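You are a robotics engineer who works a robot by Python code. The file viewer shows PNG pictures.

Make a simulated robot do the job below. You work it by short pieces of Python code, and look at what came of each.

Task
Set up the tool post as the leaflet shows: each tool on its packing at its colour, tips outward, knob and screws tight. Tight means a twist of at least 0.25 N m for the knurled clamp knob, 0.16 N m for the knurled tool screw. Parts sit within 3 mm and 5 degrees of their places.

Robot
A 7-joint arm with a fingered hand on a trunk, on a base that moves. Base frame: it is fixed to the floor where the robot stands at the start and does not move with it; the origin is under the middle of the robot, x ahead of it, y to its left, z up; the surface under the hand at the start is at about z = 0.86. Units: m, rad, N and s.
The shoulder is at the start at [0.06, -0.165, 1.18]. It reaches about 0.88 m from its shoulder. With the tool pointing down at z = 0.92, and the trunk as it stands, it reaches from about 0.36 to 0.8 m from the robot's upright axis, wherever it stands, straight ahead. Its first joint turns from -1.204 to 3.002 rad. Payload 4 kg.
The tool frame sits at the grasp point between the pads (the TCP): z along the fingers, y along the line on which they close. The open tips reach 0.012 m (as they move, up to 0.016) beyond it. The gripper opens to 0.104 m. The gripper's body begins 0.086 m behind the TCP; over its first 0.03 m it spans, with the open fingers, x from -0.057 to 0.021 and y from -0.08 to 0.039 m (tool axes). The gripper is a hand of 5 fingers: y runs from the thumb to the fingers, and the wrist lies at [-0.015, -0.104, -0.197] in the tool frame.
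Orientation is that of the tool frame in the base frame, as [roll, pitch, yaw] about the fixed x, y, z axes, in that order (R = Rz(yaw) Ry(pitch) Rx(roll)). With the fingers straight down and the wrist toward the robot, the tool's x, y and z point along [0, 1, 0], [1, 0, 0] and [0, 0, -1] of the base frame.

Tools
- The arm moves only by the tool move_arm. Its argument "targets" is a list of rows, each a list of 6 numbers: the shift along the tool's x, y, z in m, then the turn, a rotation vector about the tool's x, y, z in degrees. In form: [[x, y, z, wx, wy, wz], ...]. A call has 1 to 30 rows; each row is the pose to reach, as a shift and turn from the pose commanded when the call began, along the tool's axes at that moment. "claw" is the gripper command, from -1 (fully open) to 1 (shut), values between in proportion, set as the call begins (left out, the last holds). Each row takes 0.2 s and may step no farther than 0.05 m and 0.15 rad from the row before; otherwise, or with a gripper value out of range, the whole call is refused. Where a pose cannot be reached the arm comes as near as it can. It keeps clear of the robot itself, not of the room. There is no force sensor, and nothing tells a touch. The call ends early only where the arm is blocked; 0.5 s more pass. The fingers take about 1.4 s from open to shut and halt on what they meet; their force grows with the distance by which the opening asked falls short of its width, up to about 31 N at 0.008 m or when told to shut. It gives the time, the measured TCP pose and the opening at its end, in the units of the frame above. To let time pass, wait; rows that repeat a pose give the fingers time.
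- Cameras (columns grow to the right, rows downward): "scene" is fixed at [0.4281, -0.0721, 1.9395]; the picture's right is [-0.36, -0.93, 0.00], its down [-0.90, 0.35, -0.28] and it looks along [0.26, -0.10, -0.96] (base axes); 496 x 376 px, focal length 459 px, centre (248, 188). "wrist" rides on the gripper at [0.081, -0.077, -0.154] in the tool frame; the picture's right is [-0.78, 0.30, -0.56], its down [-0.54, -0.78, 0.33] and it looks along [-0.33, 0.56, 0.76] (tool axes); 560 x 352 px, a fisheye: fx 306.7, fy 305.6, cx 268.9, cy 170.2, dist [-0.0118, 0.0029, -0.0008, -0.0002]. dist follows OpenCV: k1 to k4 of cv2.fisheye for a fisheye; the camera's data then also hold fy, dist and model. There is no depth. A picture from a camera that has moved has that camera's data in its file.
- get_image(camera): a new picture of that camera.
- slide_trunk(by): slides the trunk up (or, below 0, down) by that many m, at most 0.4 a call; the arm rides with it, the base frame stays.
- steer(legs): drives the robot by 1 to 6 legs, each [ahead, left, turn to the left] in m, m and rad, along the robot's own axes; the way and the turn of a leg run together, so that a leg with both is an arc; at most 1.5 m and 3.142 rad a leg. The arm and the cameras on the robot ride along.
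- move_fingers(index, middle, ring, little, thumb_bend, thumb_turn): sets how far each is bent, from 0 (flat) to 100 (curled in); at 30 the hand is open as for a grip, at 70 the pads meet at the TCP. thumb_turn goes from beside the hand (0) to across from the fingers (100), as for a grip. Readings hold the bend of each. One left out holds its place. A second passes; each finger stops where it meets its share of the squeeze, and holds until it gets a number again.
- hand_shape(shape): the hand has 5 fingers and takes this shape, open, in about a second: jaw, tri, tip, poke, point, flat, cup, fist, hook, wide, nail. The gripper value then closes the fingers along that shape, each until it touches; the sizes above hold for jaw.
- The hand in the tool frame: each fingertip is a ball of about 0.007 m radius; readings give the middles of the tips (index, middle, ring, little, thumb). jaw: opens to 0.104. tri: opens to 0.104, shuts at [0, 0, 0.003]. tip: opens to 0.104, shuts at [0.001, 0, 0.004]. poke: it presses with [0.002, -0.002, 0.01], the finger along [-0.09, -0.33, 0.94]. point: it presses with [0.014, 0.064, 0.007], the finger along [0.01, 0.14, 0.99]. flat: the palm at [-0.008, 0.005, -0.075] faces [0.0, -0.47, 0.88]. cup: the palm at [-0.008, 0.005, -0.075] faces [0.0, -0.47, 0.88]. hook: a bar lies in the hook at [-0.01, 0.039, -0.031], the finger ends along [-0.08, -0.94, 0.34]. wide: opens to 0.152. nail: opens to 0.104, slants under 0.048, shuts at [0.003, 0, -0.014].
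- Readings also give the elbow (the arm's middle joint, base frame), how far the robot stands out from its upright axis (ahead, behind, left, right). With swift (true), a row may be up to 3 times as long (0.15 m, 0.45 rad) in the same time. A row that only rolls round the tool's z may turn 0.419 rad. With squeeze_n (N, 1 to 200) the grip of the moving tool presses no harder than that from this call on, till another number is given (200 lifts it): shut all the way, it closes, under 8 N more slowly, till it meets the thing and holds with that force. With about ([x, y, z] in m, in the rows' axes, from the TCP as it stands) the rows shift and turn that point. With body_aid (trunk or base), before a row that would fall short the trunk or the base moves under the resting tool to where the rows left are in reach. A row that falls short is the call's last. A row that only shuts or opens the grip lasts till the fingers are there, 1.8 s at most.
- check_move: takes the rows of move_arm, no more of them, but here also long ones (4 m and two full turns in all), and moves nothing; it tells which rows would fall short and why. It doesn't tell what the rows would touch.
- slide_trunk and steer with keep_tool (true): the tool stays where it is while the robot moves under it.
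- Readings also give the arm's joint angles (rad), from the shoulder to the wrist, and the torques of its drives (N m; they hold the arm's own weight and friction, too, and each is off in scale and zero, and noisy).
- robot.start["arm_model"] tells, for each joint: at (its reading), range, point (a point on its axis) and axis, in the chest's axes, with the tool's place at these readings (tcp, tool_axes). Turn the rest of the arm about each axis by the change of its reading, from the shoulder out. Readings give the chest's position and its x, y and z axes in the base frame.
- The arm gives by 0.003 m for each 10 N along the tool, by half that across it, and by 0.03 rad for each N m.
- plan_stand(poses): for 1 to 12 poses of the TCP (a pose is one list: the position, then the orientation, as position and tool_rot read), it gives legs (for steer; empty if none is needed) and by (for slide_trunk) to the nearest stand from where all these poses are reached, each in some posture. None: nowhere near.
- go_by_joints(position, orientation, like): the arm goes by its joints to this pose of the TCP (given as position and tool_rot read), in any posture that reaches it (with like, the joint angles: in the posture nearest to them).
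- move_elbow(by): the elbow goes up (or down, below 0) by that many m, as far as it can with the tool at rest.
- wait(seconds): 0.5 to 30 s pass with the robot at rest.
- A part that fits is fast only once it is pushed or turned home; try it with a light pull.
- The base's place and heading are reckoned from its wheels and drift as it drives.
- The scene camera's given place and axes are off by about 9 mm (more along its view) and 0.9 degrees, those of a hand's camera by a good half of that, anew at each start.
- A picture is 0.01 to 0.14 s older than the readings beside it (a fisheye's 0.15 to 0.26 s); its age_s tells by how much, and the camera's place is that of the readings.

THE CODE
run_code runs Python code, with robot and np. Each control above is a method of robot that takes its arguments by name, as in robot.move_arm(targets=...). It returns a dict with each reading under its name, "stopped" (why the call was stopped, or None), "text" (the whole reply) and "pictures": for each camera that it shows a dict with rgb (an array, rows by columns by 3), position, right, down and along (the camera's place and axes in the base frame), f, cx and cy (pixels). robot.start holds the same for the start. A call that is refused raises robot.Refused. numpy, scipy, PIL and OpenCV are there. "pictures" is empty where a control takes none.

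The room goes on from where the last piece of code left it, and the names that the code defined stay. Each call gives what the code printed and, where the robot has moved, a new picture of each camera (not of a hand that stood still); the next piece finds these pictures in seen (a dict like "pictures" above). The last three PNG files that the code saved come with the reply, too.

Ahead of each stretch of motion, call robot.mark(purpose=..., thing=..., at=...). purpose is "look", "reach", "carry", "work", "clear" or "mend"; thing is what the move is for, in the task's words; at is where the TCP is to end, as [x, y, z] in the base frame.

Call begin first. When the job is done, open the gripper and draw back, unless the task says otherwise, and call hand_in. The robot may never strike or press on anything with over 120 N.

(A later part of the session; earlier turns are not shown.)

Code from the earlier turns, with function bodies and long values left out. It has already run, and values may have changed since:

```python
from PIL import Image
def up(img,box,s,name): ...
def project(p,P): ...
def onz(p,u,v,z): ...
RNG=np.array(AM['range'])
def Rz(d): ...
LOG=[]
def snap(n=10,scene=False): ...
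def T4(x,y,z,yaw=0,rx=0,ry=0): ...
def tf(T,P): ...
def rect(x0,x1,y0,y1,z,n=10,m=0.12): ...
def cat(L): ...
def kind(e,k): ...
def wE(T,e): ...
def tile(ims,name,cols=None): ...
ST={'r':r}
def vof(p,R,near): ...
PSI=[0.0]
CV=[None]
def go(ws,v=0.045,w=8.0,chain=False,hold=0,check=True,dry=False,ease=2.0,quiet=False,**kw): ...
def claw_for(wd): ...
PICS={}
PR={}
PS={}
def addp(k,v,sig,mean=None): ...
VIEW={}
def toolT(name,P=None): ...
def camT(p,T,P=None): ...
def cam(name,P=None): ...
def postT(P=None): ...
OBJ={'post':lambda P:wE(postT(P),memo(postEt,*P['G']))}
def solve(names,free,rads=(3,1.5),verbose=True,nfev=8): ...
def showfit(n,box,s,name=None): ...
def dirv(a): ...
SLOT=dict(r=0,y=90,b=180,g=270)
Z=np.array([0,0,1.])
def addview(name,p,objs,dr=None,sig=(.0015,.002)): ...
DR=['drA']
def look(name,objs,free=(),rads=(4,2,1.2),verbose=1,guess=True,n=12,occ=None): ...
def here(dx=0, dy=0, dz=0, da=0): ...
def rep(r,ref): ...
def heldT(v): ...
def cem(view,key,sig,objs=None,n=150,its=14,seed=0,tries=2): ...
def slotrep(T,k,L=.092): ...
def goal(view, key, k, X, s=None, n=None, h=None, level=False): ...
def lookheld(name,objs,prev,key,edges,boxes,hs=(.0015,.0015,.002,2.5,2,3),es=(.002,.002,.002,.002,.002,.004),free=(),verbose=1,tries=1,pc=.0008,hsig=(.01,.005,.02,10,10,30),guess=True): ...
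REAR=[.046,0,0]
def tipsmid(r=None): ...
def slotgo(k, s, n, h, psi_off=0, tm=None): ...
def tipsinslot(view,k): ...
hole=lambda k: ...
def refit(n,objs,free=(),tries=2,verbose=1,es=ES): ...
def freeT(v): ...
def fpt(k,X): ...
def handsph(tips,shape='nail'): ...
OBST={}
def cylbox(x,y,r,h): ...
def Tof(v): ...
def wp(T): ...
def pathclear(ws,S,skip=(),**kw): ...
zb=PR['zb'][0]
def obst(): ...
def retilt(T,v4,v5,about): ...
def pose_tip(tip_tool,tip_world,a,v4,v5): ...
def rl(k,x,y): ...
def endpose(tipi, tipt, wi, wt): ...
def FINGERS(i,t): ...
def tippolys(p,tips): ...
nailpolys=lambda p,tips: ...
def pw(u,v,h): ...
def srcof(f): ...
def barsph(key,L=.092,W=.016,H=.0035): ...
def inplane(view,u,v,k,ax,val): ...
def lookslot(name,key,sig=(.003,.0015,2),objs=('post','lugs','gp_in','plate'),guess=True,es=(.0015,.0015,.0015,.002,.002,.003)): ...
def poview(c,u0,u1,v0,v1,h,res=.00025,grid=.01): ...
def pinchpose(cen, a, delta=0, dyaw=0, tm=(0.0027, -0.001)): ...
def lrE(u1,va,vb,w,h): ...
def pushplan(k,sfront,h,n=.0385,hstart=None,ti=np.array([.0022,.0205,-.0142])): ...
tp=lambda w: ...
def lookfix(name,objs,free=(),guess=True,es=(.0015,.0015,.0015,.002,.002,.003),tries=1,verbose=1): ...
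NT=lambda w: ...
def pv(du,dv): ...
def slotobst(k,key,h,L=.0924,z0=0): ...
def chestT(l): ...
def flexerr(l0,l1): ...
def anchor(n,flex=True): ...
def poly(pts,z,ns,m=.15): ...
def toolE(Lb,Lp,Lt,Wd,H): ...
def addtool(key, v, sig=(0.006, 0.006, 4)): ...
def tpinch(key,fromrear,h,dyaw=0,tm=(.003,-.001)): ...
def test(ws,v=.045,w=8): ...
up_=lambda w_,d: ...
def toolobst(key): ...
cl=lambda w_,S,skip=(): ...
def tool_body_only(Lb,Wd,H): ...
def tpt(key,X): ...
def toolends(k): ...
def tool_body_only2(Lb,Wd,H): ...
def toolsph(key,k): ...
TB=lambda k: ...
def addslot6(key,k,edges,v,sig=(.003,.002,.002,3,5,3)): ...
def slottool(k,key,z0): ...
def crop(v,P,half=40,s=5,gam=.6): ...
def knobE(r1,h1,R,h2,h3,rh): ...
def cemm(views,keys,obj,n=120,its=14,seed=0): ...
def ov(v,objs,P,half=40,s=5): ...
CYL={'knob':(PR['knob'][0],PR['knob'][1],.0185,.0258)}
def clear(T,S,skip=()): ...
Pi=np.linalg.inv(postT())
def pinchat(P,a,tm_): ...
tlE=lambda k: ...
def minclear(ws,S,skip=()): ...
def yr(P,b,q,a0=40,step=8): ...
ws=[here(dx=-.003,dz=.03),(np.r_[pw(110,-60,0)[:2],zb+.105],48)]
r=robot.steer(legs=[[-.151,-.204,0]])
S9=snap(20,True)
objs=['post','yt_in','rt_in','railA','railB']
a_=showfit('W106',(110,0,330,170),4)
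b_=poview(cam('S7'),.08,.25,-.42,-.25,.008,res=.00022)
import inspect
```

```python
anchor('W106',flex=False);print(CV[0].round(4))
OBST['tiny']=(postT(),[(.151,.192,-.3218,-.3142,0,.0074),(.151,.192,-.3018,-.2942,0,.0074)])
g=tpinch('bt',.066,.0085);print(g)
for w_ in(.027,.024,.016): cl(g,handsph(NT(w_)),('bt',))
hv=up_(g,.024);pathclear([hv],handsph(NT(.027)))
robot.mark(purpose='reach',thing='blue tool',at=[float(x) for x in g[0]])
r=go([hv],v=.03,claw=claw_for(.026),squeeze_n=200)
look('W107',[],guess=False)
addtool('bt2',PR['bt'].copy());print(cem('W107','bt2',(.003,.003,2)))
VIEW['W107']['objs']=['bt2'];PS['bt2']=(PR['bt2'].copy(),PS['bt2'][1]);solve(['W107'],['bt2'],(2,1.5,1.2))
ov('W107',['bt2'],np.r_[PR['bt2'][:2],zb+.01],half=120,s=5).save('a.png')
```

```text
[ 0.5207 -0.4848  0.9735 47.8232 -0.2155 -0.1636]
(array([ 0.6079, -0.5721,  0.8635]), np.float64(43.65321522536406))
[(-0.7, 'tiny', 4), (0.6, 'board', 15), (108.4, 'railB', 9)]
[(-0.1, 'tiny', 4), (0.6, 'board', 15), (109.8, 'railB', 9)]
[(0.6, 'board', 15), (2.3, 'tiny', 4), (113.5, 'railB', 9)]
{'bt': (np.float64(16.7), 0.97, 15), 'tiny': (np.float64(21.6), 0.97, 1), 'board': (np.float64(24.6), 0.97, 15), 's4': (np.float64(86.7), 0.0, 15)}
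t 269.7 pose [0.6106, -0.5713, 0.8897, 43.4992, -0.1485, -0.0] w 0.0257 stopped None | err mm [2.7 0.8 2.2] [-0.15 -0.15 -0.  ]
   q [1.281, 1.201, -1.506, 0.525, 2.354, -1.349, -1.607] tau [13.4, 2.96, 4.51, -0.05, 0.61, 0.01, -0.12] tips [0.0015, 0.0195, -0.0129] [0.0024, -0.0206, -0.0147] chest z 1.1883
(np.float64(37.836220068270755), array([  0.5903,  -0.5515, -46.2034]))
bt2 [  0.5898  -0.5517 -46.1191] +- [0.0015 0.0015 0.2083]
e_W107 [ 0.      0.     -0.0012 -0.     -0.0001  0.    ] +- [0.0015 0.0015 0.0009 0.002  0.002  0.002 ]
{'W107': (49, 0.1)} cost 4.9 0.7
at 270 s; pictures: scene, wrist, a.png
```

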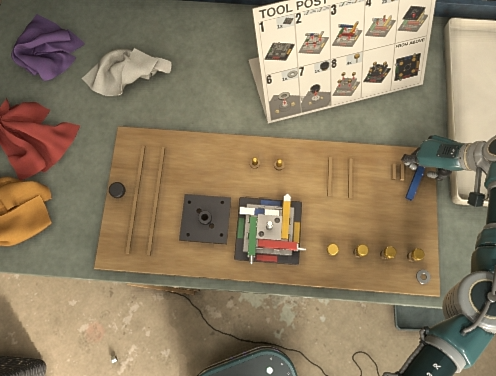

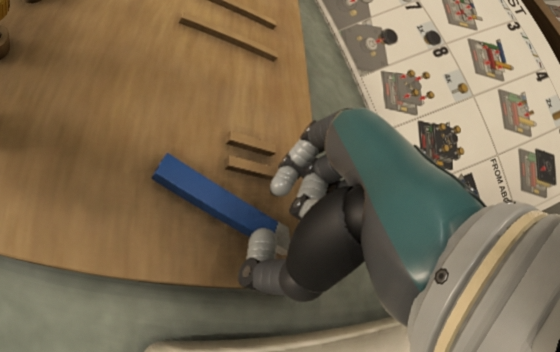

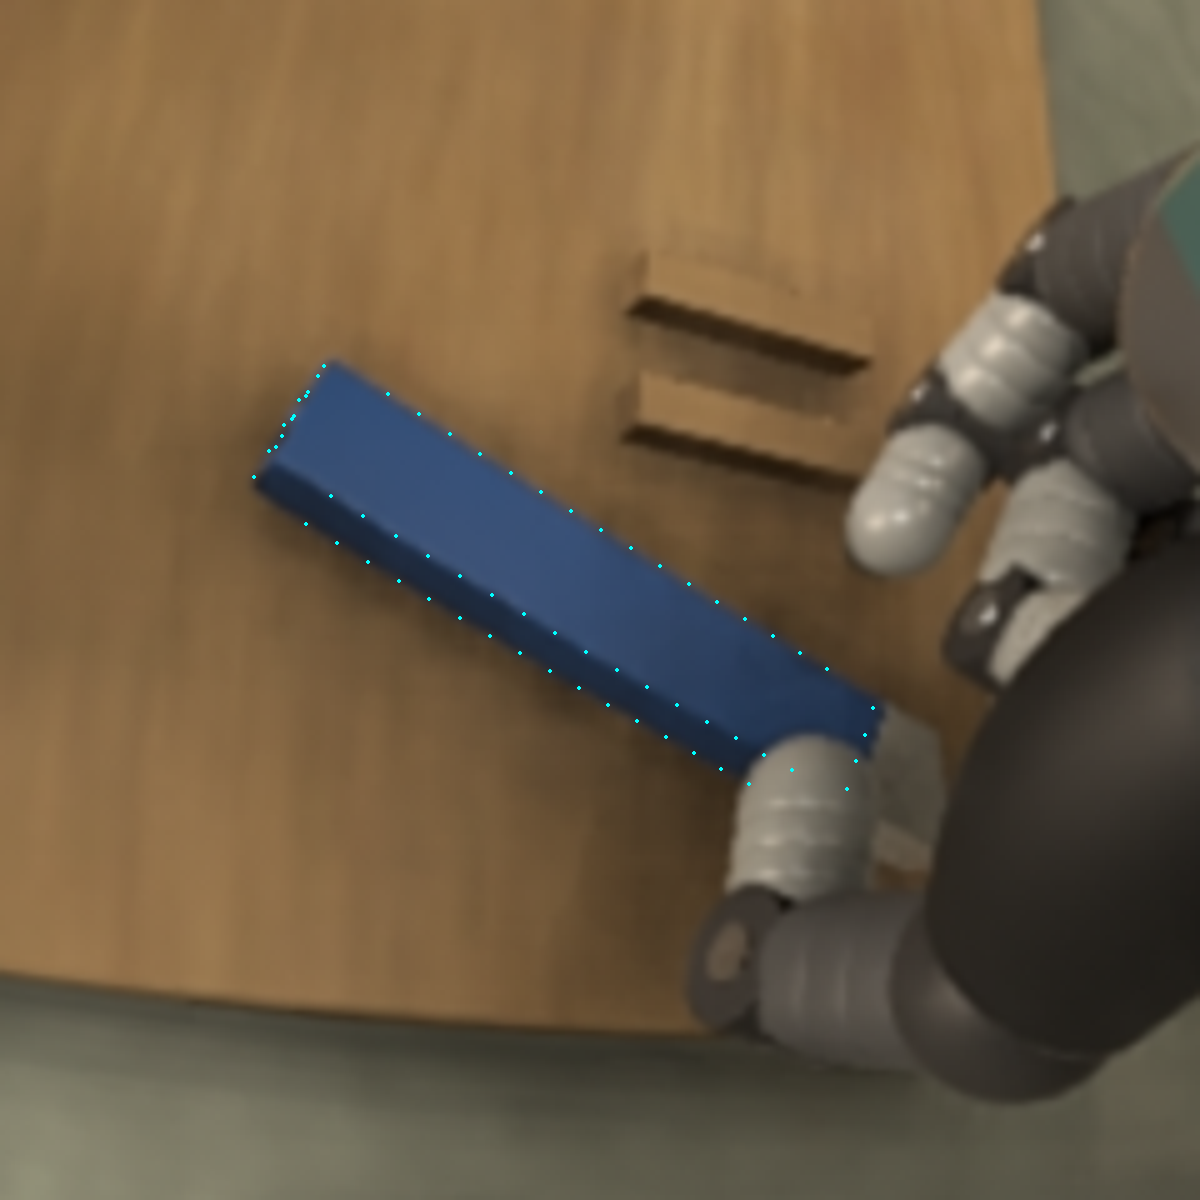

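```python
c=cam('W107');uv=project(c,np.r_[PR['bt2'][:2],zb+.01]);u0,v0=int(uv[0]-120),int(uv[1]-120)
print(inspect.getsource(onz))
Ti=np.linalg.inv(T4(*PR['bt2'][:2],zb,PR['bt2'][2]))
for nm,(a,b),h in(('near bot L',(622,440),0),('near bot R',(850,488),0),('near top L',(642,420),.0074),('near top R',(860,474),.0074),('far side top L',(643,371),.0074),('2 top L',(648,297),.0074),('2 top R',(874,360),.0074),('2 bot L',(626,314),0),('2 bot R',(852,378),0)):
    P=onz(c,(u0+a/5-.5,v0+b/5-.5),zb+h);print(nm,(tf(Pi,P)*1000).round(1),(tf(Ti,P)*1000+[46,0,0]).round(1))
print(tf(Ti,tf(toolT('W107'),np.array(ST['r']['fingertips'])[[0,4]]))*1000+[46,0,0])
```

```text
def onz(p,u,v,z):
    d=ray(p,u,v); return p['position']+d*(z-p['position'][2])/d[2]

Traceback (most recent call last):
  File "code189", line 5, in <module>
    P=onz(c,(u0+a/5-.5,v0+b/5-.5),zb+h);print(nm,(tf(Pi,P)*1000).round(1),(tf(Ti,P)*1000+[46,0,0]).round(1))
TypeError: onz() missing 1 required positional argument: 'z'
at 270 s; pictures: none, as the robot has not moved
```

```python
for nm,(a,b),h in(('near bot L',(622,440),0),('near bot R',(850,488),0),('near top L',(642,420),.0074),('near top R',(860,474),.0074),('far side top L',(643,371),.0074),('2 top L',(648,297),.0074),('2 top R',(874,360),.0074),('2 bot L',(626,314),0),('2 bot R',(852,378),0)):
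    P=onz(c,u0+a/5-.5,v0+b/5-.5,zb+h);print(nm,(tf(Pi,P)*1000).round(1),(tf(Ti,P)*1000+[46,0,0]).round(1))
print(tf(Ti,tf(toolT('W107'),np.array(ST['r']['fingertips'])[[0,4]]))*1000+[46,0,0])
```

```text
near bot L [ 149.8 -317.6    0. ] [41.5 28.4  0. ]
near bot R [ 189.  -316.3    0. ] [77.6 43.6  0. ]
near top L [ 149.2 -317.5    7.4] [40.9 28.3  7.4]
near top R [ 185.8 -317.3    7.4] [74.9 41.5  7.4]
far side top L [ 149.  -310.     7.4] [38.  35.3  7.4]
2 top L [ 149.2 -298.     7.4] [33.9 46.5  7.4]
2 top R [ 188.8 -297.3    7.4] [70.6 61.3  7.4]
2 bot L [ 149.3 -297.3    0. ] [33.8 47.2  0. ]
2 bot R [ 189.7 -297.1    0. ] [71.4 61.8  0. ]
[[ 72.2369  19.6619  31.4973]
 [ 71.1609 -20.4374  33.2188]]
at 270 s; pictures: none, as the robot has not moved
```

```python
PR['bt'][:]=PR['bt2'];OBST['bt']=toolobst('bt')
OBST['tiny']=(postT(),[(.149,.190,-.3175,-.310,0,.0074),(.149,.190,-.2975,-.290,0,.0074)])
anchor('W107');print(CV[0].round(4))
g=tpinch('bt',.065,.0088,tm=(.002,.0005));print(g)
S=handsph(ST['r']['fingertips']);cl(g,S)
ref=ST['r']
r=go([(g[0]+Z*.014,g[1]),g],v=[.01,.006]);rep(r,ref)
lookfix('W108',['bt'])
Ti=np.linalg.inv(T4(*PR['bt'][:2],zb,PR['bt'][2]))
print(tf(Ti,tf(toolT('W108'),np.array(ST['r']['fingertips'])[[0,4]]))*1000+[46,0,0])
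ov('W108',['bt'],np.r_[PR['bt'][:2],zb+.01],half=110,s=4).save('a.png')
```

```text
[ 0.6104 -0.5701  0.8885 43.6317 -0.1113 -0.0435]
(array([ 0.604 , -0.5672,  0.8638]), np.float64(43.88092433858203))
[(-0.1, 'tiny', 4), (0.2, 'board', 0), (4.0, 'bt', 0)]
t 271.1 pose [0.6052, -0.568, 0.8672, 43.7287, -0.7215, -0.0573] w 0.0265 stopped None | err mm [ 1.2 -0.8  3.4] [-0.15 -0.72 -0.06]
   q [1.208, 1.197, -1.477, 0.525, 2.396, -1.321, -1.644] tau [8.36, 2.28, 2.41, 0.79, -0.18, -0.36, -0.21] tips [0.0014, 0.0202, -0.0137] [0.0024, -0.0206, -0.0147] chest z 1.1883
z 0.8672 cmd 0.8638 F [ 1.8 -1.5  7.9] tips [0.0014, 0.0202, -0.0137] [0.0024, -0.0206, -0.0147] w 0.0265
e_W108 [-0.0024  0.0005 -0.0003  0.      0.0003  0.0005] +- [0.0004 0.0003 0.0007 0.002  0.0019 0.0017]
{'W108': (43, 0.08)} cost 3.0 2.8
[[ 65.1562  20.5561  11.8948]
 [ 64.2081 -20.2545  12.3792]]
at 271 s; pictures: scene, wrist, a.png
```

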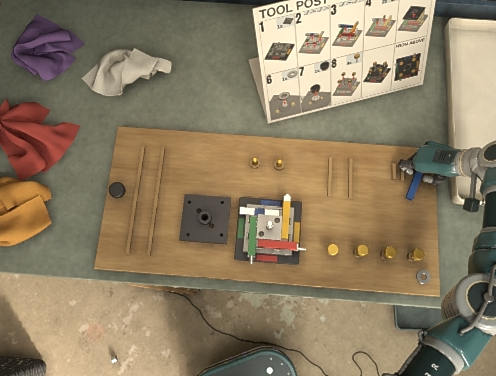

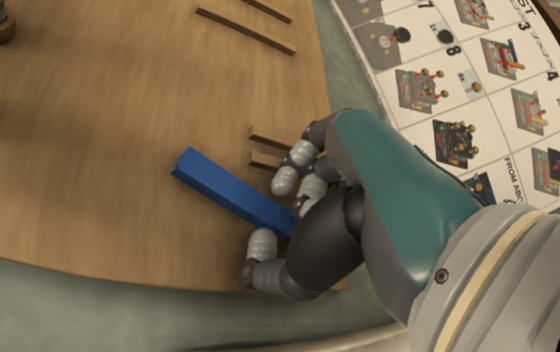

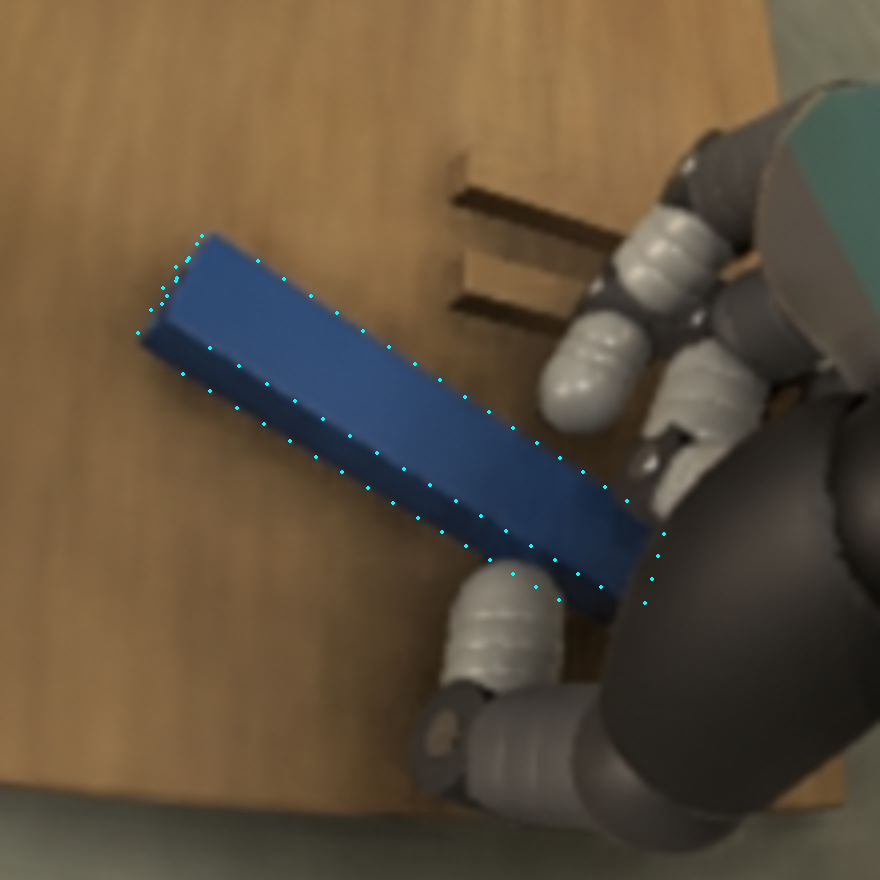

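```python
r=go([here(dy=-.0008,dz=.0005)],hold=2,claw=claw_for(.0185));rep(r,ref)
lookfix('W109',['bt'])
print(tf(Ti,tf(toolT('W109'),np.array(ST['r']['fingertips'])[[0,4]]))*1000+[46,0,0])
ov('W109',['bt'],np.r_[PR['bt'][:2],zb+.01],half=110,s=4).save('a.png')
```

```text
t 272.6 pose [0.6067, -0.5647, 0.8685, 43.958, -0.435, -0.1146] w 0.0189 stopped None | err mm [3.3 3.1 4.2] [ 0.08 -0.44 -0.11]
   q [1.208, 1.187, -1.477, 0.51, 2.389, -1.33, -1.649] tau [3.75, 4.36, 0.26, -0.5, -1.51, 0.34, -0.32] tips [0.0025, 0.0159, -0.0154] [0.0026, -0.0124, -0.0169] chest z 1.1898
z 0.8685 cmd 0.8643 F [ 3.   2.7 15. ] tips [0.0025, 0.0159, -0.0154] [0.0026, -0.0124, -0.0169] w 0.0189
e_W109 [-0.0013 -0.0016 -0.0011 -0.0001  0.      0.    ] +- [0.0005 0.0004 0.0011 0.002  0.002  0.002 ]
{'W109': (17, 0.35)} cost 12.6 2.4
[[ 64.2013  15.6577  13.1701]
 [ 64.2031 -12.6539  14.4599]]
at 273 s; pictures: scene, wrist, a.png
```

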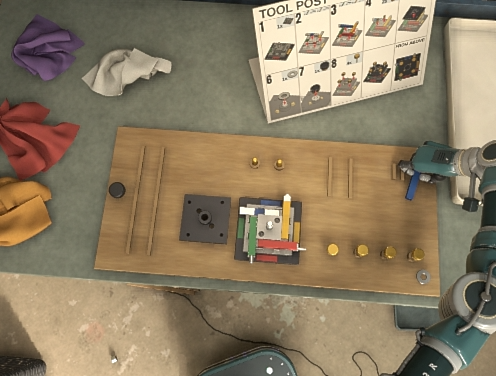

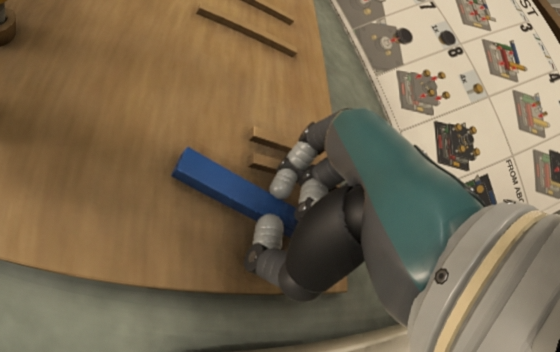

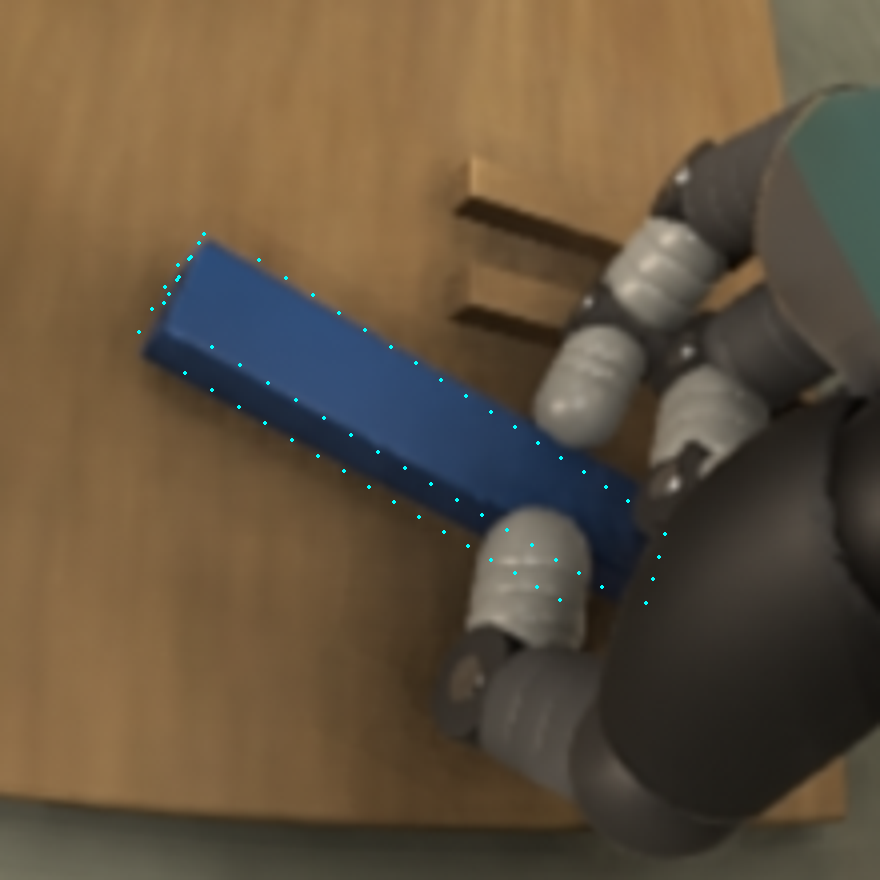

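```python
addp('TR',[.1492,.1895,-.3137,-.2937,.0074],[.002,.002,.002,.002,.0005])
def tinyE(P):
    u0,u1,va,vb,h=P['TR'];w=.0075
    return cat([x for v_ in(va,vb) for x in(kind(rect(u0,u1,v_-w/2,v_+w/2,h,(8,2,8,2),.1),1),kind(rect(u0,u1,v_-w/2,v_+w/2,h,(8,2,8,2),.1),4),kind(rect(u0,u1,v_-w/2,v_+w/2,0,(8,2,8,2),.1),5))])
OBJ['tiny']=lambda P:wE(T4(*P['post'][:2],P['zb'][0],P['post'][2]),tinyE(P))
for v_ in('W107','W108'): VIEW[v_]['objs']=['bt','tiny'];VIEW[v_]['M']={}
solve(['W107','W108'],['TR'],(2,1.5,1.2))
addtool('bt3',PR['bt'].copy())
PR['e_W109'][:]=PR['e_W108'];cem('W109','e_W109',(.001,.001,.001,.002,.002,.002),['tiny'],n=60,its=10,tries=1);print(cem('W109','bt3',(.003,.003,4)))
PS['bt3']=(PR['bt3'].copy(),PS['bt3'][1]);VIEW['W109']['objs']=['bt3','tiny'];VIEW['W109']['M']={};solve(['W109'],['bt3'],(2,1.5,1.2))
Ti=np.linalg.inv(T4(*PR['bt3'][:2],zb,PR['bt3'][2]))
for v_ in('W108','W109'):
    t_=tf(toolT(v_),np.array(VIEW[v_]['p']['r']['fingertips'])[[0,4]]);print(v_,(tf(Ti,t_)*1000+[46,0,0]).round(1),(tf(Pi,t_)*1000).round(1))
tile([ov('W108',['bt','tiny'],np.r_[PR['bt'][:2],zb+.01],half=85,s=5),ov('W109',['bt3','tiny'],np.r_[PR['bt'][:2],zb+.01],half=85,s=5)],'a.png')
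print(ST['r']['text'])
```

```text
TR [ 0.1493  0.1886 -0.3144 -0.2943  0.0074] +- [0.0002 0.0006 0.0001 0.0002 0.0002]
e_W107 [ 0.0003  0.0001 -0.0017  0.0005 -0.0002  0.0002] +- [0.0003 0.0002 0.0007 0.0019 0.0019 0.0016]
e_W108 [-0.0026  0.0005  0.     -0.0002  0.0004  0.0003] +- [0.0003 0.0002 0.0006 0.0019 0.0019 0.0016]
{'W107': (99, 0.1), 'W108': (72, 0.1)} cost 26.2 4.8
(np.float64(29.37062898163938), array([  0.5917,  -0.5492, -42.0939]))
bt3 [  0.5923  -0.5489 -41.7727] +- [0.0003 0.0002 0.2772]
e_W109 [-0.0005  0.0005 -0.0009  0.0001 -0.0001  0.0001] +- [0.0006 0.0002 0.0007 0.0019 0.002  0.002 ]
{'W109': (63, 0.1)} cost 6.3 0.6
W108 [[ 66.6  15.1  12.2]
 [ 62.6 -25.5  12.7]] [[ 169.  -333.5   12.2]
 [ 153.6 -371.3   12.7]]
W109 [[ 64.6  12.5  13.4]
 [ 62.4 -15.7  14.7]] [[ 166.3 -335.4   13.4]
 [ 156.2 -361.8   14.7]]
t: 272.6
position: [0.6067, -0.5647, 0.8685]
tool_rot: [3.134, 0.002, 2.338]
width: 0.0189
shape: nail
bend: [73.0, 100.0, 100.0, 100.0, 50.0, 100.0]
fingertips: [[0.0025, 0.0159, -0.0154], [-0.0086, -0.0043, -0.0574], [-0.0253, -0.0079, -0.0634], [-0.0359, -0.0065, -0.0692], [0.0026, -0.0124, -0.0169]]
joint angles: [1.208, 1.187, -1.477, 0.51, 2.389, -1.33, -1.649]
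joint torques: [3.75, 4.36, 0.26, -0.5, -1.51, 0.34, -0.32]
elbow: [0.3194, -0.4269, 1.1403]
joints allow a turn about the tool's z of: [0.873, 0.0]
trunk travel left (down, up): [-0.683, 0.227]
robot x, y, heading: [0.1278, 0.0502, -0.019]
stands out: [0.548, 0.24, 0.24, 0.754]
chest position: [0.1286, 0.0461, 1.1898]
chest axes: [[0.9999, -0.0157, -0.0008], [0.0157, 0.9999, 0.0024], [0.0007, -0.0024, 1.0]]
at 273 s; pictures: a.png
```

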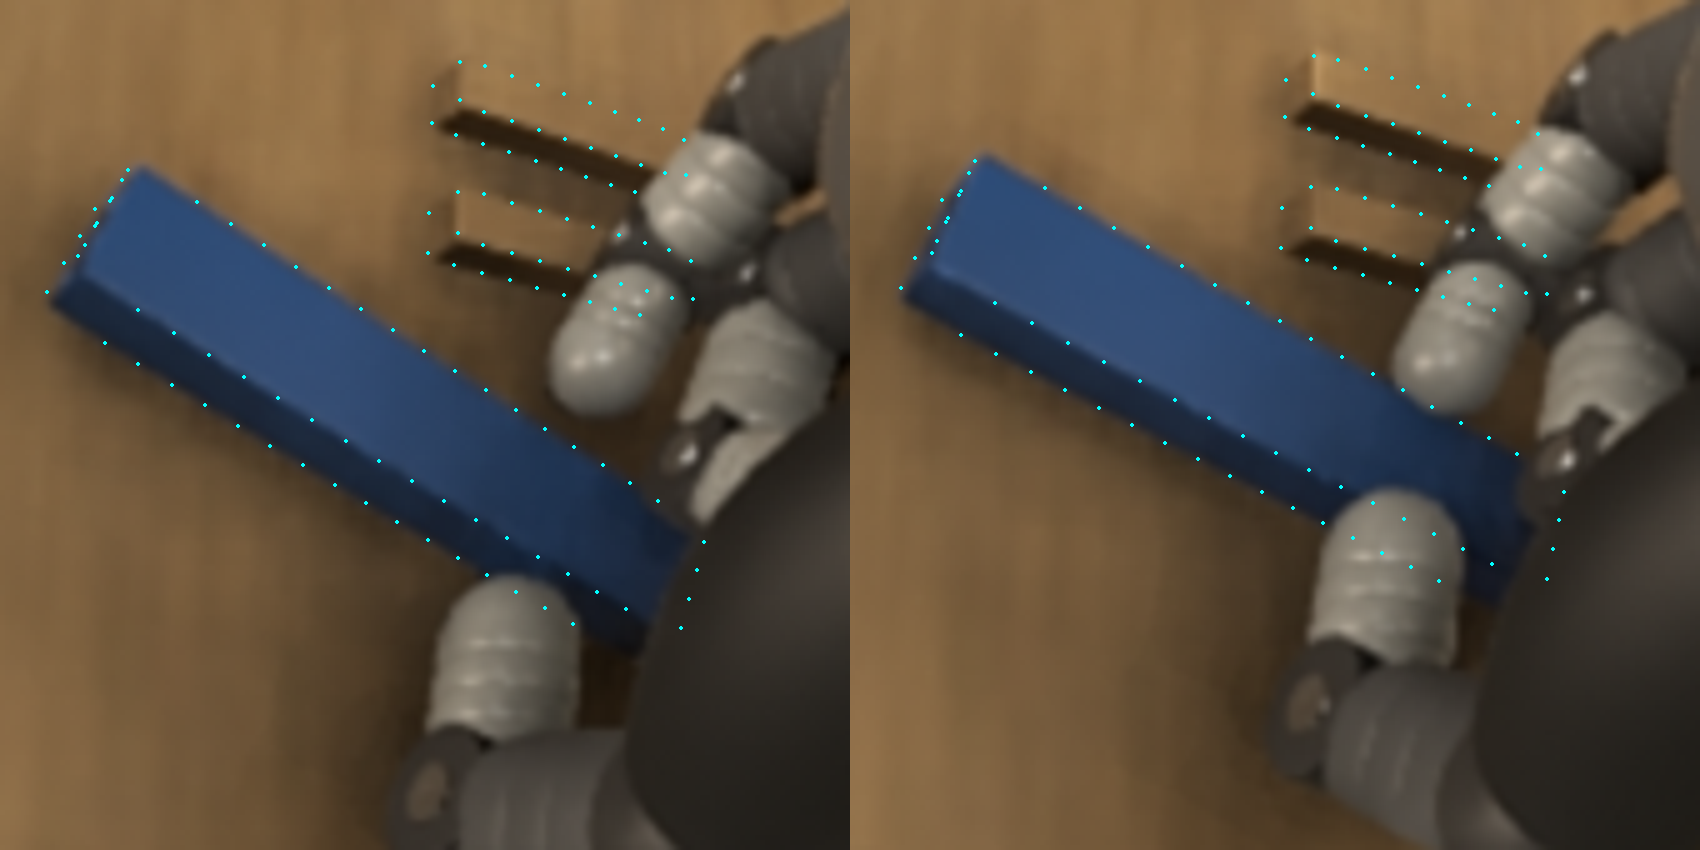

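```python
fe=flexerr(VIEW['W107']['p']['r'],LOG[-1]);print('flex',fe*1000)
T=toolT('W109');v_=vof(T[:3,3],T[:3,:3],PSI[0]);print(v_.round(4),CV[0].round(4))
piv=np.r_[PR['bt3'][:2],0]+dirv(PR['bt3'][2])*(.012-.046)
def arc(p,a,da): return (piv*[1,1,0]+Rz(da)@(p-piv*[1,1,0]),a+da)
p0=CV[0][:3]+Z*(.0042+fe[2]*.8)+np.r_[(v_[:2]-CV[0][:2])*.7,0];a0=CV[0][3]
ws=[(p0,a0),arc(p0,a0,-8),arc(p0,a0,-16)];print(ws)
test(ws,v=.005,w=5);print(RNG)
```

```text
flex [-0.3051  3.2755  1.9306]
[ 0.6049 -0.5647  0.8674 44.0819 -0.4139 -0.0035] [ 0.6034 -0.5678  0.8643 43.8809  0.      0.    ]
[(array([ 0.6044, -0.5656,  0.87  ]), np.float64(43.88092433858203)), (array([ 0.5986, -0.5705,  0.87  ]), np.float64(35.88092433858203)), (array([ 0.5921, -0.5744,  0.87  ]), np.float64(27.880924338582027))]
7 every row is in reach
fingertips at the last pose, as now bent (base frame): [[0.605, -0.564, 0.881], [0.593, -0.583, 0.923], [0.598, -0.599, 0.93], [0.604, -0.609, 0.936], [0.579, -0.578, 0.883]]
[[-1.1519  2.9671]
 [-0.4014  2.5656]
 [-2.5656  2.5656]
 [ 0.0349  2.5133]
 [-2.8623  2.8623]
 [-2.0071  2.0071]
 [-3.002   3.002 ]]
at 273 s; pictures: scene, wrist
```

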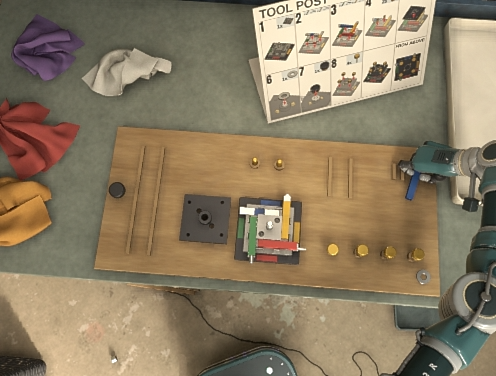

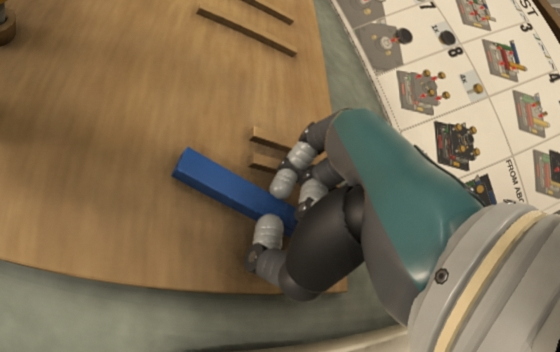

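```python
robot.mark(purpose='mend',thing='blue tool',at=[float(x) for x in ws[-1][0]])
ws=[(w_[0]+Z*.0005+[0,.001,0],w_[1]) for w_ in ws]
r=go(ws,v=.005,w=5);rep(r,ref)
look('W110',[],guess=True)
addtool('bt4',np.r_[(piv+Rz(-14)@(np.r_[PR['bt3'][:2],0]-piv))[:2],PR['bt3'][2]-14])
cem('W110','e_W110',(.0015,.0015,.001,.002,.002,.002),['tiny'],n=60,its=10,tries=1);print(cem('W110','bt4',(.004,.004,6)))
PS['bt4']=(PR['bt4'].copy(),PS['bt4'][1]);VIEW['W110']['objs']=['bt4','tiny'];solve(['W110'],['bt4'],(2,1.5,1.2))
Ti=np.linalg.inv(T4(*PR['bt4'][:2],zb,PR['bt4'][2]))
for v_ in('W110',):
    t_=tf(toolT(v_),np.array(VIEW[v_]['p']['r']['fingertips'])[[0,4]]);print(v_,(tf(Ti,t_)*1000+[46,0,0]).round(1),(tf(Pi,t_)*1000).round(1))
ov('W110',['bt4','tiny'],np.r_[PR['bt4'][:2],zb+.01],half=100,s=4).save('a.png')
```

```text
t 274.1 pose [0.593, -0.5751, 0.8649, 27.9147, 0.9507, -0.0] w 0.018 stopped None | err mm [ 0.9 -1.7 -5.6] [ 0.03  0.95 -0.  ]
   q [1.161, 1.367, -1.48, 0.836, 2.358, -1.04, -1.325] tau [8.94, 6.22, 3.98, -0.75, -0.2, 0.48, -0.17] tips [0.0028, 0.0159, -0.0143] [0.0029, -0.0171, -0.0148] chest z 1.1885
z 0.8649 cmd 0.8705 F [1.5 3.6 2.2] tips [0.0028, 0.0159, -0.0143] [0.0029, -0.0171, -0.0148] w 0.018
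(np.float64(28.72025205918704), array([  0.5843,  -0.5571, -50.2367]))
bt4 [  0.5841  -0.5571 -50.3511] +- [0.0003 0.0002 0.2486]
e_W110 [-0.0005  0.0019  0.0003 -0.0004 -0.     -0.0005] +- [0.0005 0.0001 0.0006 0.0019 0.002  0.0019]
{'W110': (91, 0.11)} cost 14.8 1.8
W110 [[ 63.6  13.1   8.8]
 [ 57.  -19.2   9.8]] [[ 162.5 -348.7    8.8]
 [ 142.8 -375.1    9.8]]
at 274 s; pictures: scene, wrist, a.png
```

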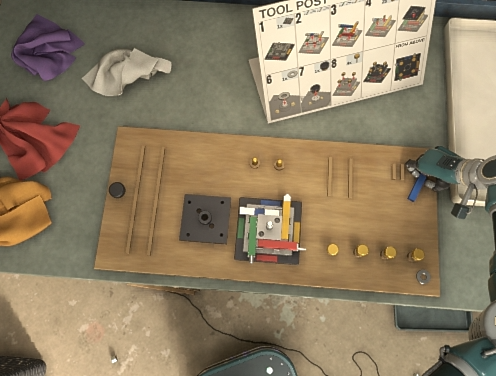

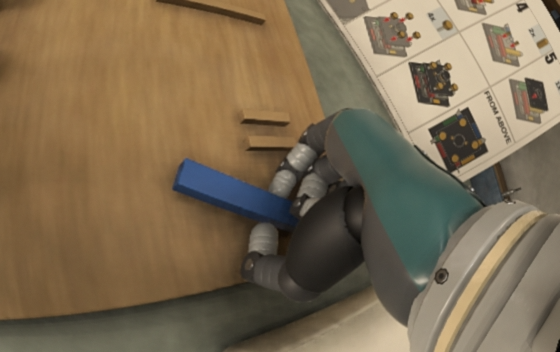

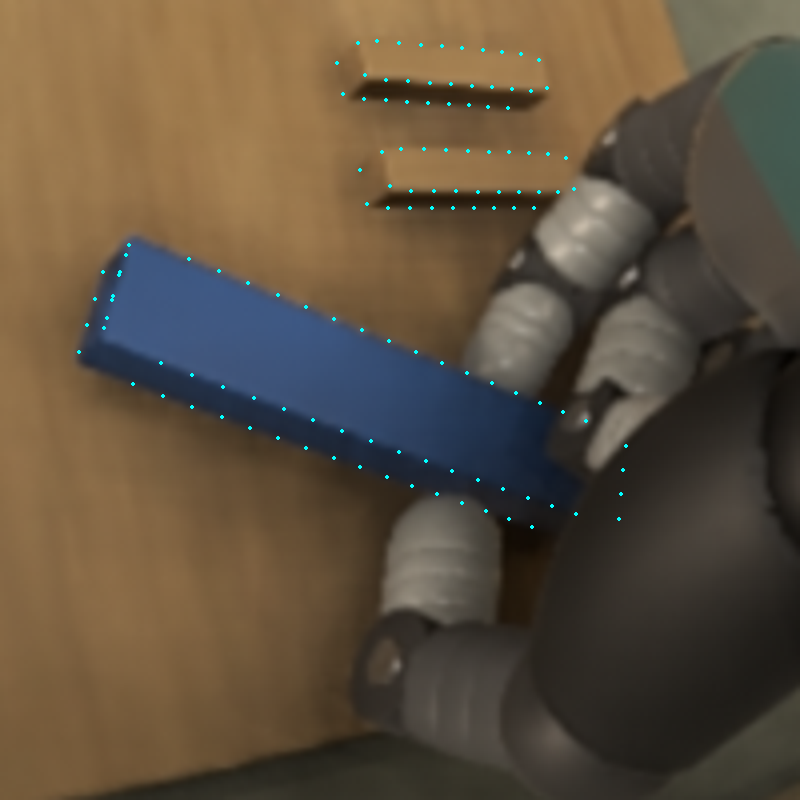

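```python
PR['bt'][:]=PR['bt4'];OBST['bt']=toolobst('bt')
print(anchor('W110').round(4))
g=tpinch('bt',.064,.0088,tm=(.0028,-.001));print(g)
robot.mark(purpose='reach',thing='blue tool',at=[float(x) for x in g[0]])
r=go([g],v=.004,w=6);rep(r,ref)
lookfix('W111',['tiny'],verbose=0)
addtool('bt5',PR['bt'].copy());print(cem('W111','bt5',(.002,.002,3)))
PS['bt5']=(PR['bt5'].copy(),PS['bt5'][1]);VIEW['W111']['objs']=['bt5','tiny'];solve(['W111'],['bt5'],(2,1.5,1.2))
Ti=np.linalg.inv(T4(*PR['bt5'][:2],zb,PR['bt5'][2]))
for v_ in('W111',):
    t_=tf(toolT(v_),np.array(VIEW[v_]['p']['r']['fingertips'])[[0,4]]);print(v_,(tf(Ti,t_)*1000+[46,0,0]).round(1),(tf(Pi,t_)*1000).round(1))
ov('W111',['bt5','tiny'],np.r_[PR['bt5'][:2],zb+.01],half=100,s=4).save('a.png')
```

```text
[ 0.5925 -0.5705  0.8654 28.1806  0.8975 -0.008 ]
(array([ 0.5981, -0.5724,  0.8638]), np.float64(39.64891939756282))
t 275.4 pose [0.5958, -0.5752, 0.8651, 39.2592, 0.034, -0.2292] w 0.0174 stopped None | err mm [-2.3 -2.8  1.3] [-0.39  0.03 -0.23]
   q [1.197, 1.253, -1.51, 0.607, 2.421, -1.237, -1.58] tau [10.31, 2.67, 3.37, 0.39, 0.09, -0.2, -0.14] tips [0.0028, 0.0147, -0.0137] [0.0029, -0.0171, -0.0148] chest z 1.1904
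z 0.8651 cmd 0.8638 F [ 1.2 -0.6  4.5] tips [0.0028, 0.0147, -0.0137] [0.0029, -0.0171, -0.0148] w 0.0174
(np.float64(33.717396241979024), array([  0.5834,  -0.5577, -50.2318]))
bt5 [  0.583   -0.5574 -50.2723] +- [0.0003 0.0002 0.2455]
e_W111 [-0.002   0.002  -0.0014  0.0003  0.     -0.0004] +- [0.0006 0.0002 0.0006 0.0019 0.002  0.0019]
{'W111': (80, 0.09)} cost 10.1 4.5
W111 [[ 64.8  13.    8. ]
 [ 64.4 -18.8   9.2]] [[ 162.8 -349.9    8. ]
 [ 149.  -378.6    9.2]]
at 275 s; pictures: scene, wrist, a.png
```

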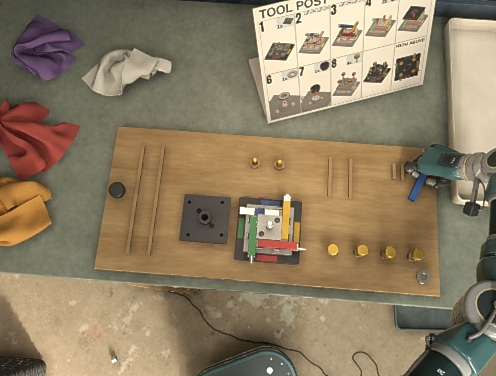

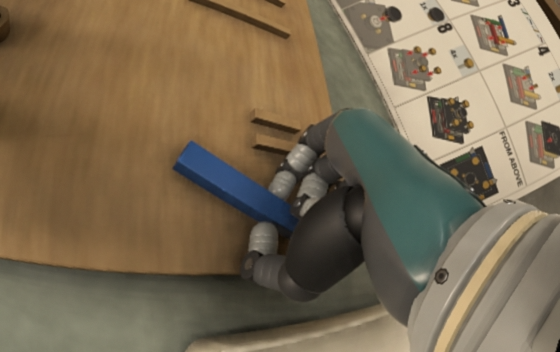

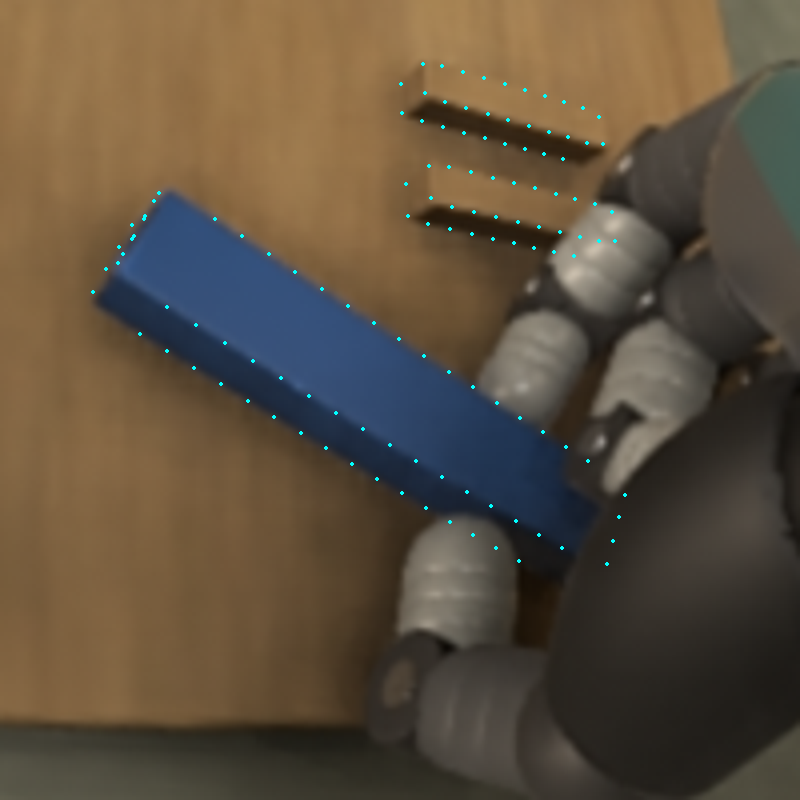

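```python
r=go([here(dz=.001,dy=.001)],hold=3,claw=1,squeeze_n=22)
gslot=slotgo('b',.058,.0365,.015,tm=np.array([.003,-.001,-.0145])) if 'b' in SLOT else None;print(SLOT,gslot)
robot.mark(purpose='carry',thing='blue tool',at=[float(x) for x in gslot[0]] if gslot else [0.68,-0.15,0.9])
r=go([here(dz=.008),here(dz=.035)],v=[.005,.012]);rep(r,ref)
OBST.pop('bt')
tm_=tipsmid();print(tm_)
lookheld('W112',['tiny'],[tm_[0]+.0185,tm_[1],tm_[2]+.0085,0,0,-4],'h112',tlE('b'),TB('b'),hs=(.003,.001,.002,4,4,6),tries=2)
tile([ov('W112',['h112'],tf(toolT('W112'),[.02,0,-.01]),half=100,s=4)],'a.png')
```

```text
t 276.9 pose [0.5997, -0.5705, 0.8651, 40.2332, 0.1485, -0.0573] w 0.011 stopped None | err mm [0.8 1.3 0.3] [ 0.58  0.15 -0.06]
   q [1.201, 1.253, -1.51, 0.625, 2.412, -1.241, -1.576] tau [11.0, 3.13, 3.69, -0.6, 0.12, 0.73, -0.22] tips [0.0026, 0.0123, -0.0145] [0.0026, -0.0141, -0.0147] chest z 1.1895
{'r': 0, 'y': 90, 'b': 180, 'g': 270} (array([ 0.6654, -0.1376,  0.8961]), np.float64(154.73301487076407))
t 278.7 pose [0.6019, -0.571, 0.8987, 39.7749, 0.1485, -0.0573] w 0.0104 stopped None | err mm [ 3.   0.8 -1.1] [ 0.13  0.15 -0.06]
   q [1.279, 1.288, -1.494, 0.682, 2.33, -1.271, -1.496] tau [13.88, 3.73, 5.52, 0.12, 0.69, -0.02, -0.1] tips [0.0031, 0.0125, -0.0125] [0.0025, -0.0135, -0.0152] chest z 1.1896
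z 0.8987 cmd 0.8998 F [ 0.4  0.2 -2.3] tips [0.0031, 0.0125, -0.0125] [0.0025, -0.0135, -0.0152] w 0.0104
[ 0.0028 -0.0005 -0.0139]
h112 [ 0.0196  0.0019 -0.0044  6.525  -0.7604 -6.628 ] +- [0.0003 0.0005 0.0009 1.061  0.7082 1.8798]
e_W112 [-0.0006  0.0018 -0.      0.0001 -0.0001 -0.    ] +- [0.0007 0.0002 0.0009 0.002  0.002  0.0019]
{'W112': (80, 0.1)} cost 10.9 2.3
at 279 s; pictures: scene, wrist, a.png
```

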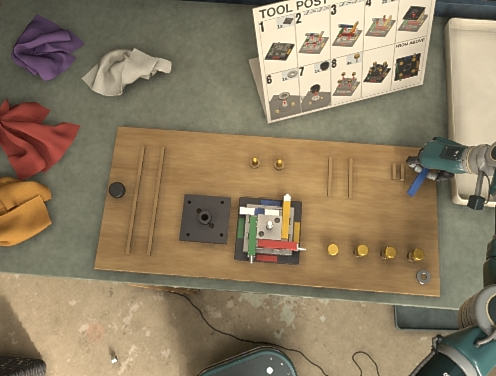

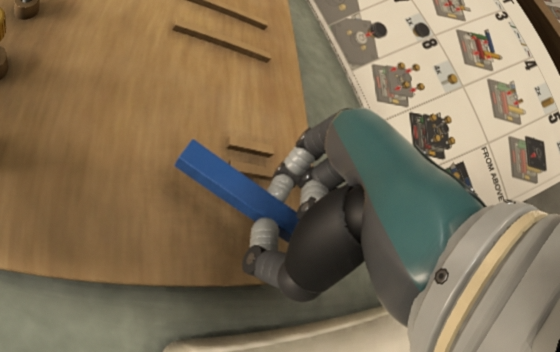

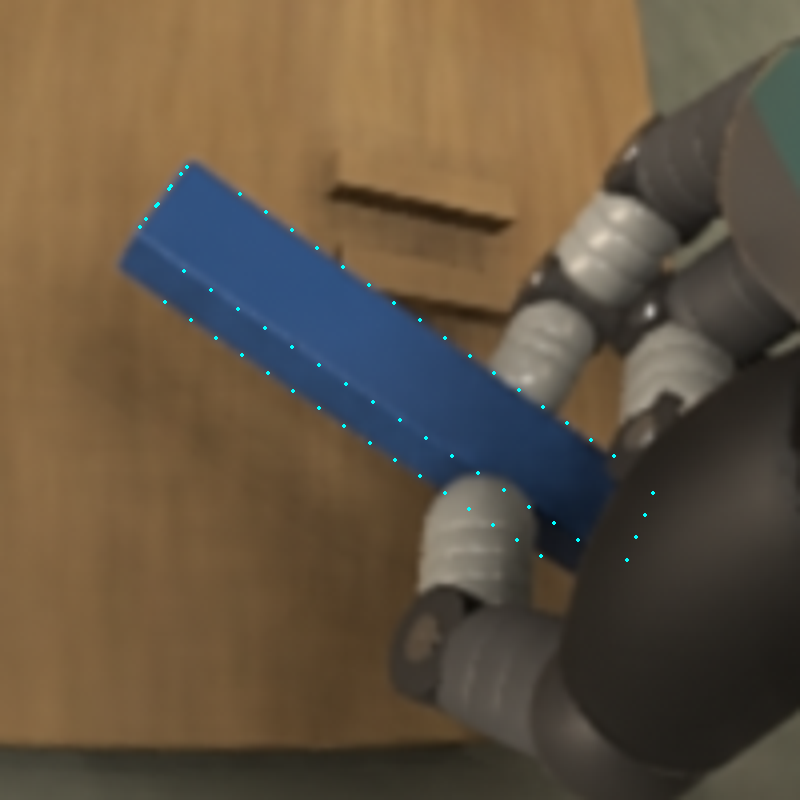

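```python
print(anchor('W112').round(4),REAR)
PSI[0]=CV[0][3]
g=goal('W112','h112','b',REAR,s=-.006,n=.0368,h=.0072+.022)
g=(g[0],g[1]%360,)+g[2:];print(g)
S=np.r_[handsph(ST['r']['fingertips']),toolsph('h112','b')]
ws=[(np.array([.635,-.48,.935]),55),(np.array([.715,-.26,.95]),115),(g[0]+Z*.025+pv(12,0),g[1]-4,g[2],g[3]),g]
pathclear(ws,S);test(ws,v=.035,w=7)
g0=goal('W112','h112','b',REAR,s=-.006,n=.0368,h=.0072);cl(g0,handsph(ST['r']['fingertips']))
```

```text
[ 0.6009 -0.5698  0.8979 39.9217  0.2039  0.1661] [0.046, 0, 0]
(array([ 0.6655, -0.1395,  0.9255]), np.float64(161.23374719854334), np.float64(0.20386570122606804), np.float64(0.16605580100546005))
{'post': (np.float64(5.4), 0.99, 141), 'gt': (np.float64(16.6), 0.99, 121), 'bp': (np.float64(21.9), 0.99, 143), 'gp': (np.float64(24.8), 0.99, 125)}
21 every row is in reach
fingertips at the last pose, as now bent (base frame): [[0.657, -0.14, 0.937], [0.674, -0.134, 0.983], [0.683, -0.119, 0.989], [0.686, -0.107, 0.995], [0.682, -0.148, 0.939]]
[(2.8, 'gt', 1), (2.9, 'post', 0), (7.0, 'bp', 0)]
at 279 s; pictures: scene, wrist
```

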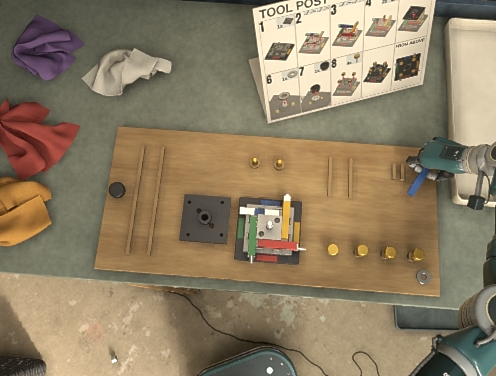

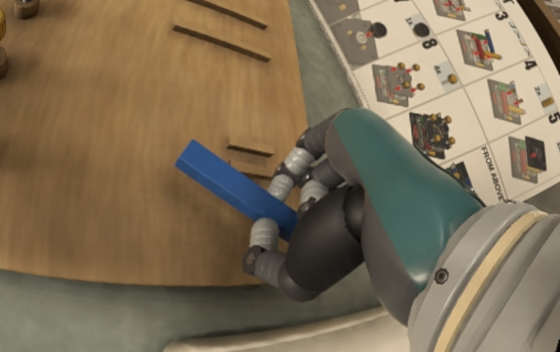

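```python
g=goal('W112','h112','b',REAR,s=-.006,n=.039,h=.0072+.026);g=(g[0],g[1]%360,)+g[2:]
ws=[(np.array([.635,-.48,.935]),55),(np.array([.715,-.26,.952]),115),(g[0]+Z*.02+pv(12,0),g[1]-4,g[2],g[3]),g]
r=go(ws,v=[.03,.035,.03,.015],w=7)
lookheld('W113',['post','lugs','gt_in','yt_in','rt_in'],'h112','h113',tlE('b'),TB('b'),hs=(.002,.001,.001,4,3,4),es=(.003,.003,.002,.002,.002,.005),tries=2,guess=False)
slotrep(toolT('W113')@heldT(PR['h113']),'b');print(tipsinslot('W113','b'))
showfit('W113',(60,40,400,300),5,'a.png')
```

```text
t 284.2 pose [0.6716, -0.1402, 0.9287, 161.2529, 0.0913, 0.3438] w 0.0102 stopped None | err mm [ 4.1  0.2 -0.8] [ 0.02 -0.11  0.18]
   q [1.485, 0.555, -1.613, 1.052, 2.019, -1.899, -2.274] tau [24.6, -0.16, 6.19, 1.78, 0.51, -0.93, -0.06] tips [0.0056, 0.0122, -0.0128] [0.0025, -0.0135, -0.0152] chest z 1.1923
h113 [ 0.0203  0.0011 -0.0023 -0.0528  2.7808 -4.8116] +- [0.0004 0.0007 0.0013 1.34   0.7252 2.5581]
e_W113 [-0.0018  0.0002 -0.002   0.0051  0.0045  0.0016] +- [0.0001 0.0001 0.0002 0.0014 0.0014 0.0009]
{'W113': (304, 0.41)} cost 180.6 16.0
rear s,n,h [-3.6 48.9 29.1] front [87.6 38.3 35.6] yaw,pitch,roll [6.6 4.1 3.3]
[[55.4 30.7 42.5]
 [61.5 55.9 45.1]]
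at 284 s; pictures: scene, wrist, a.png
```

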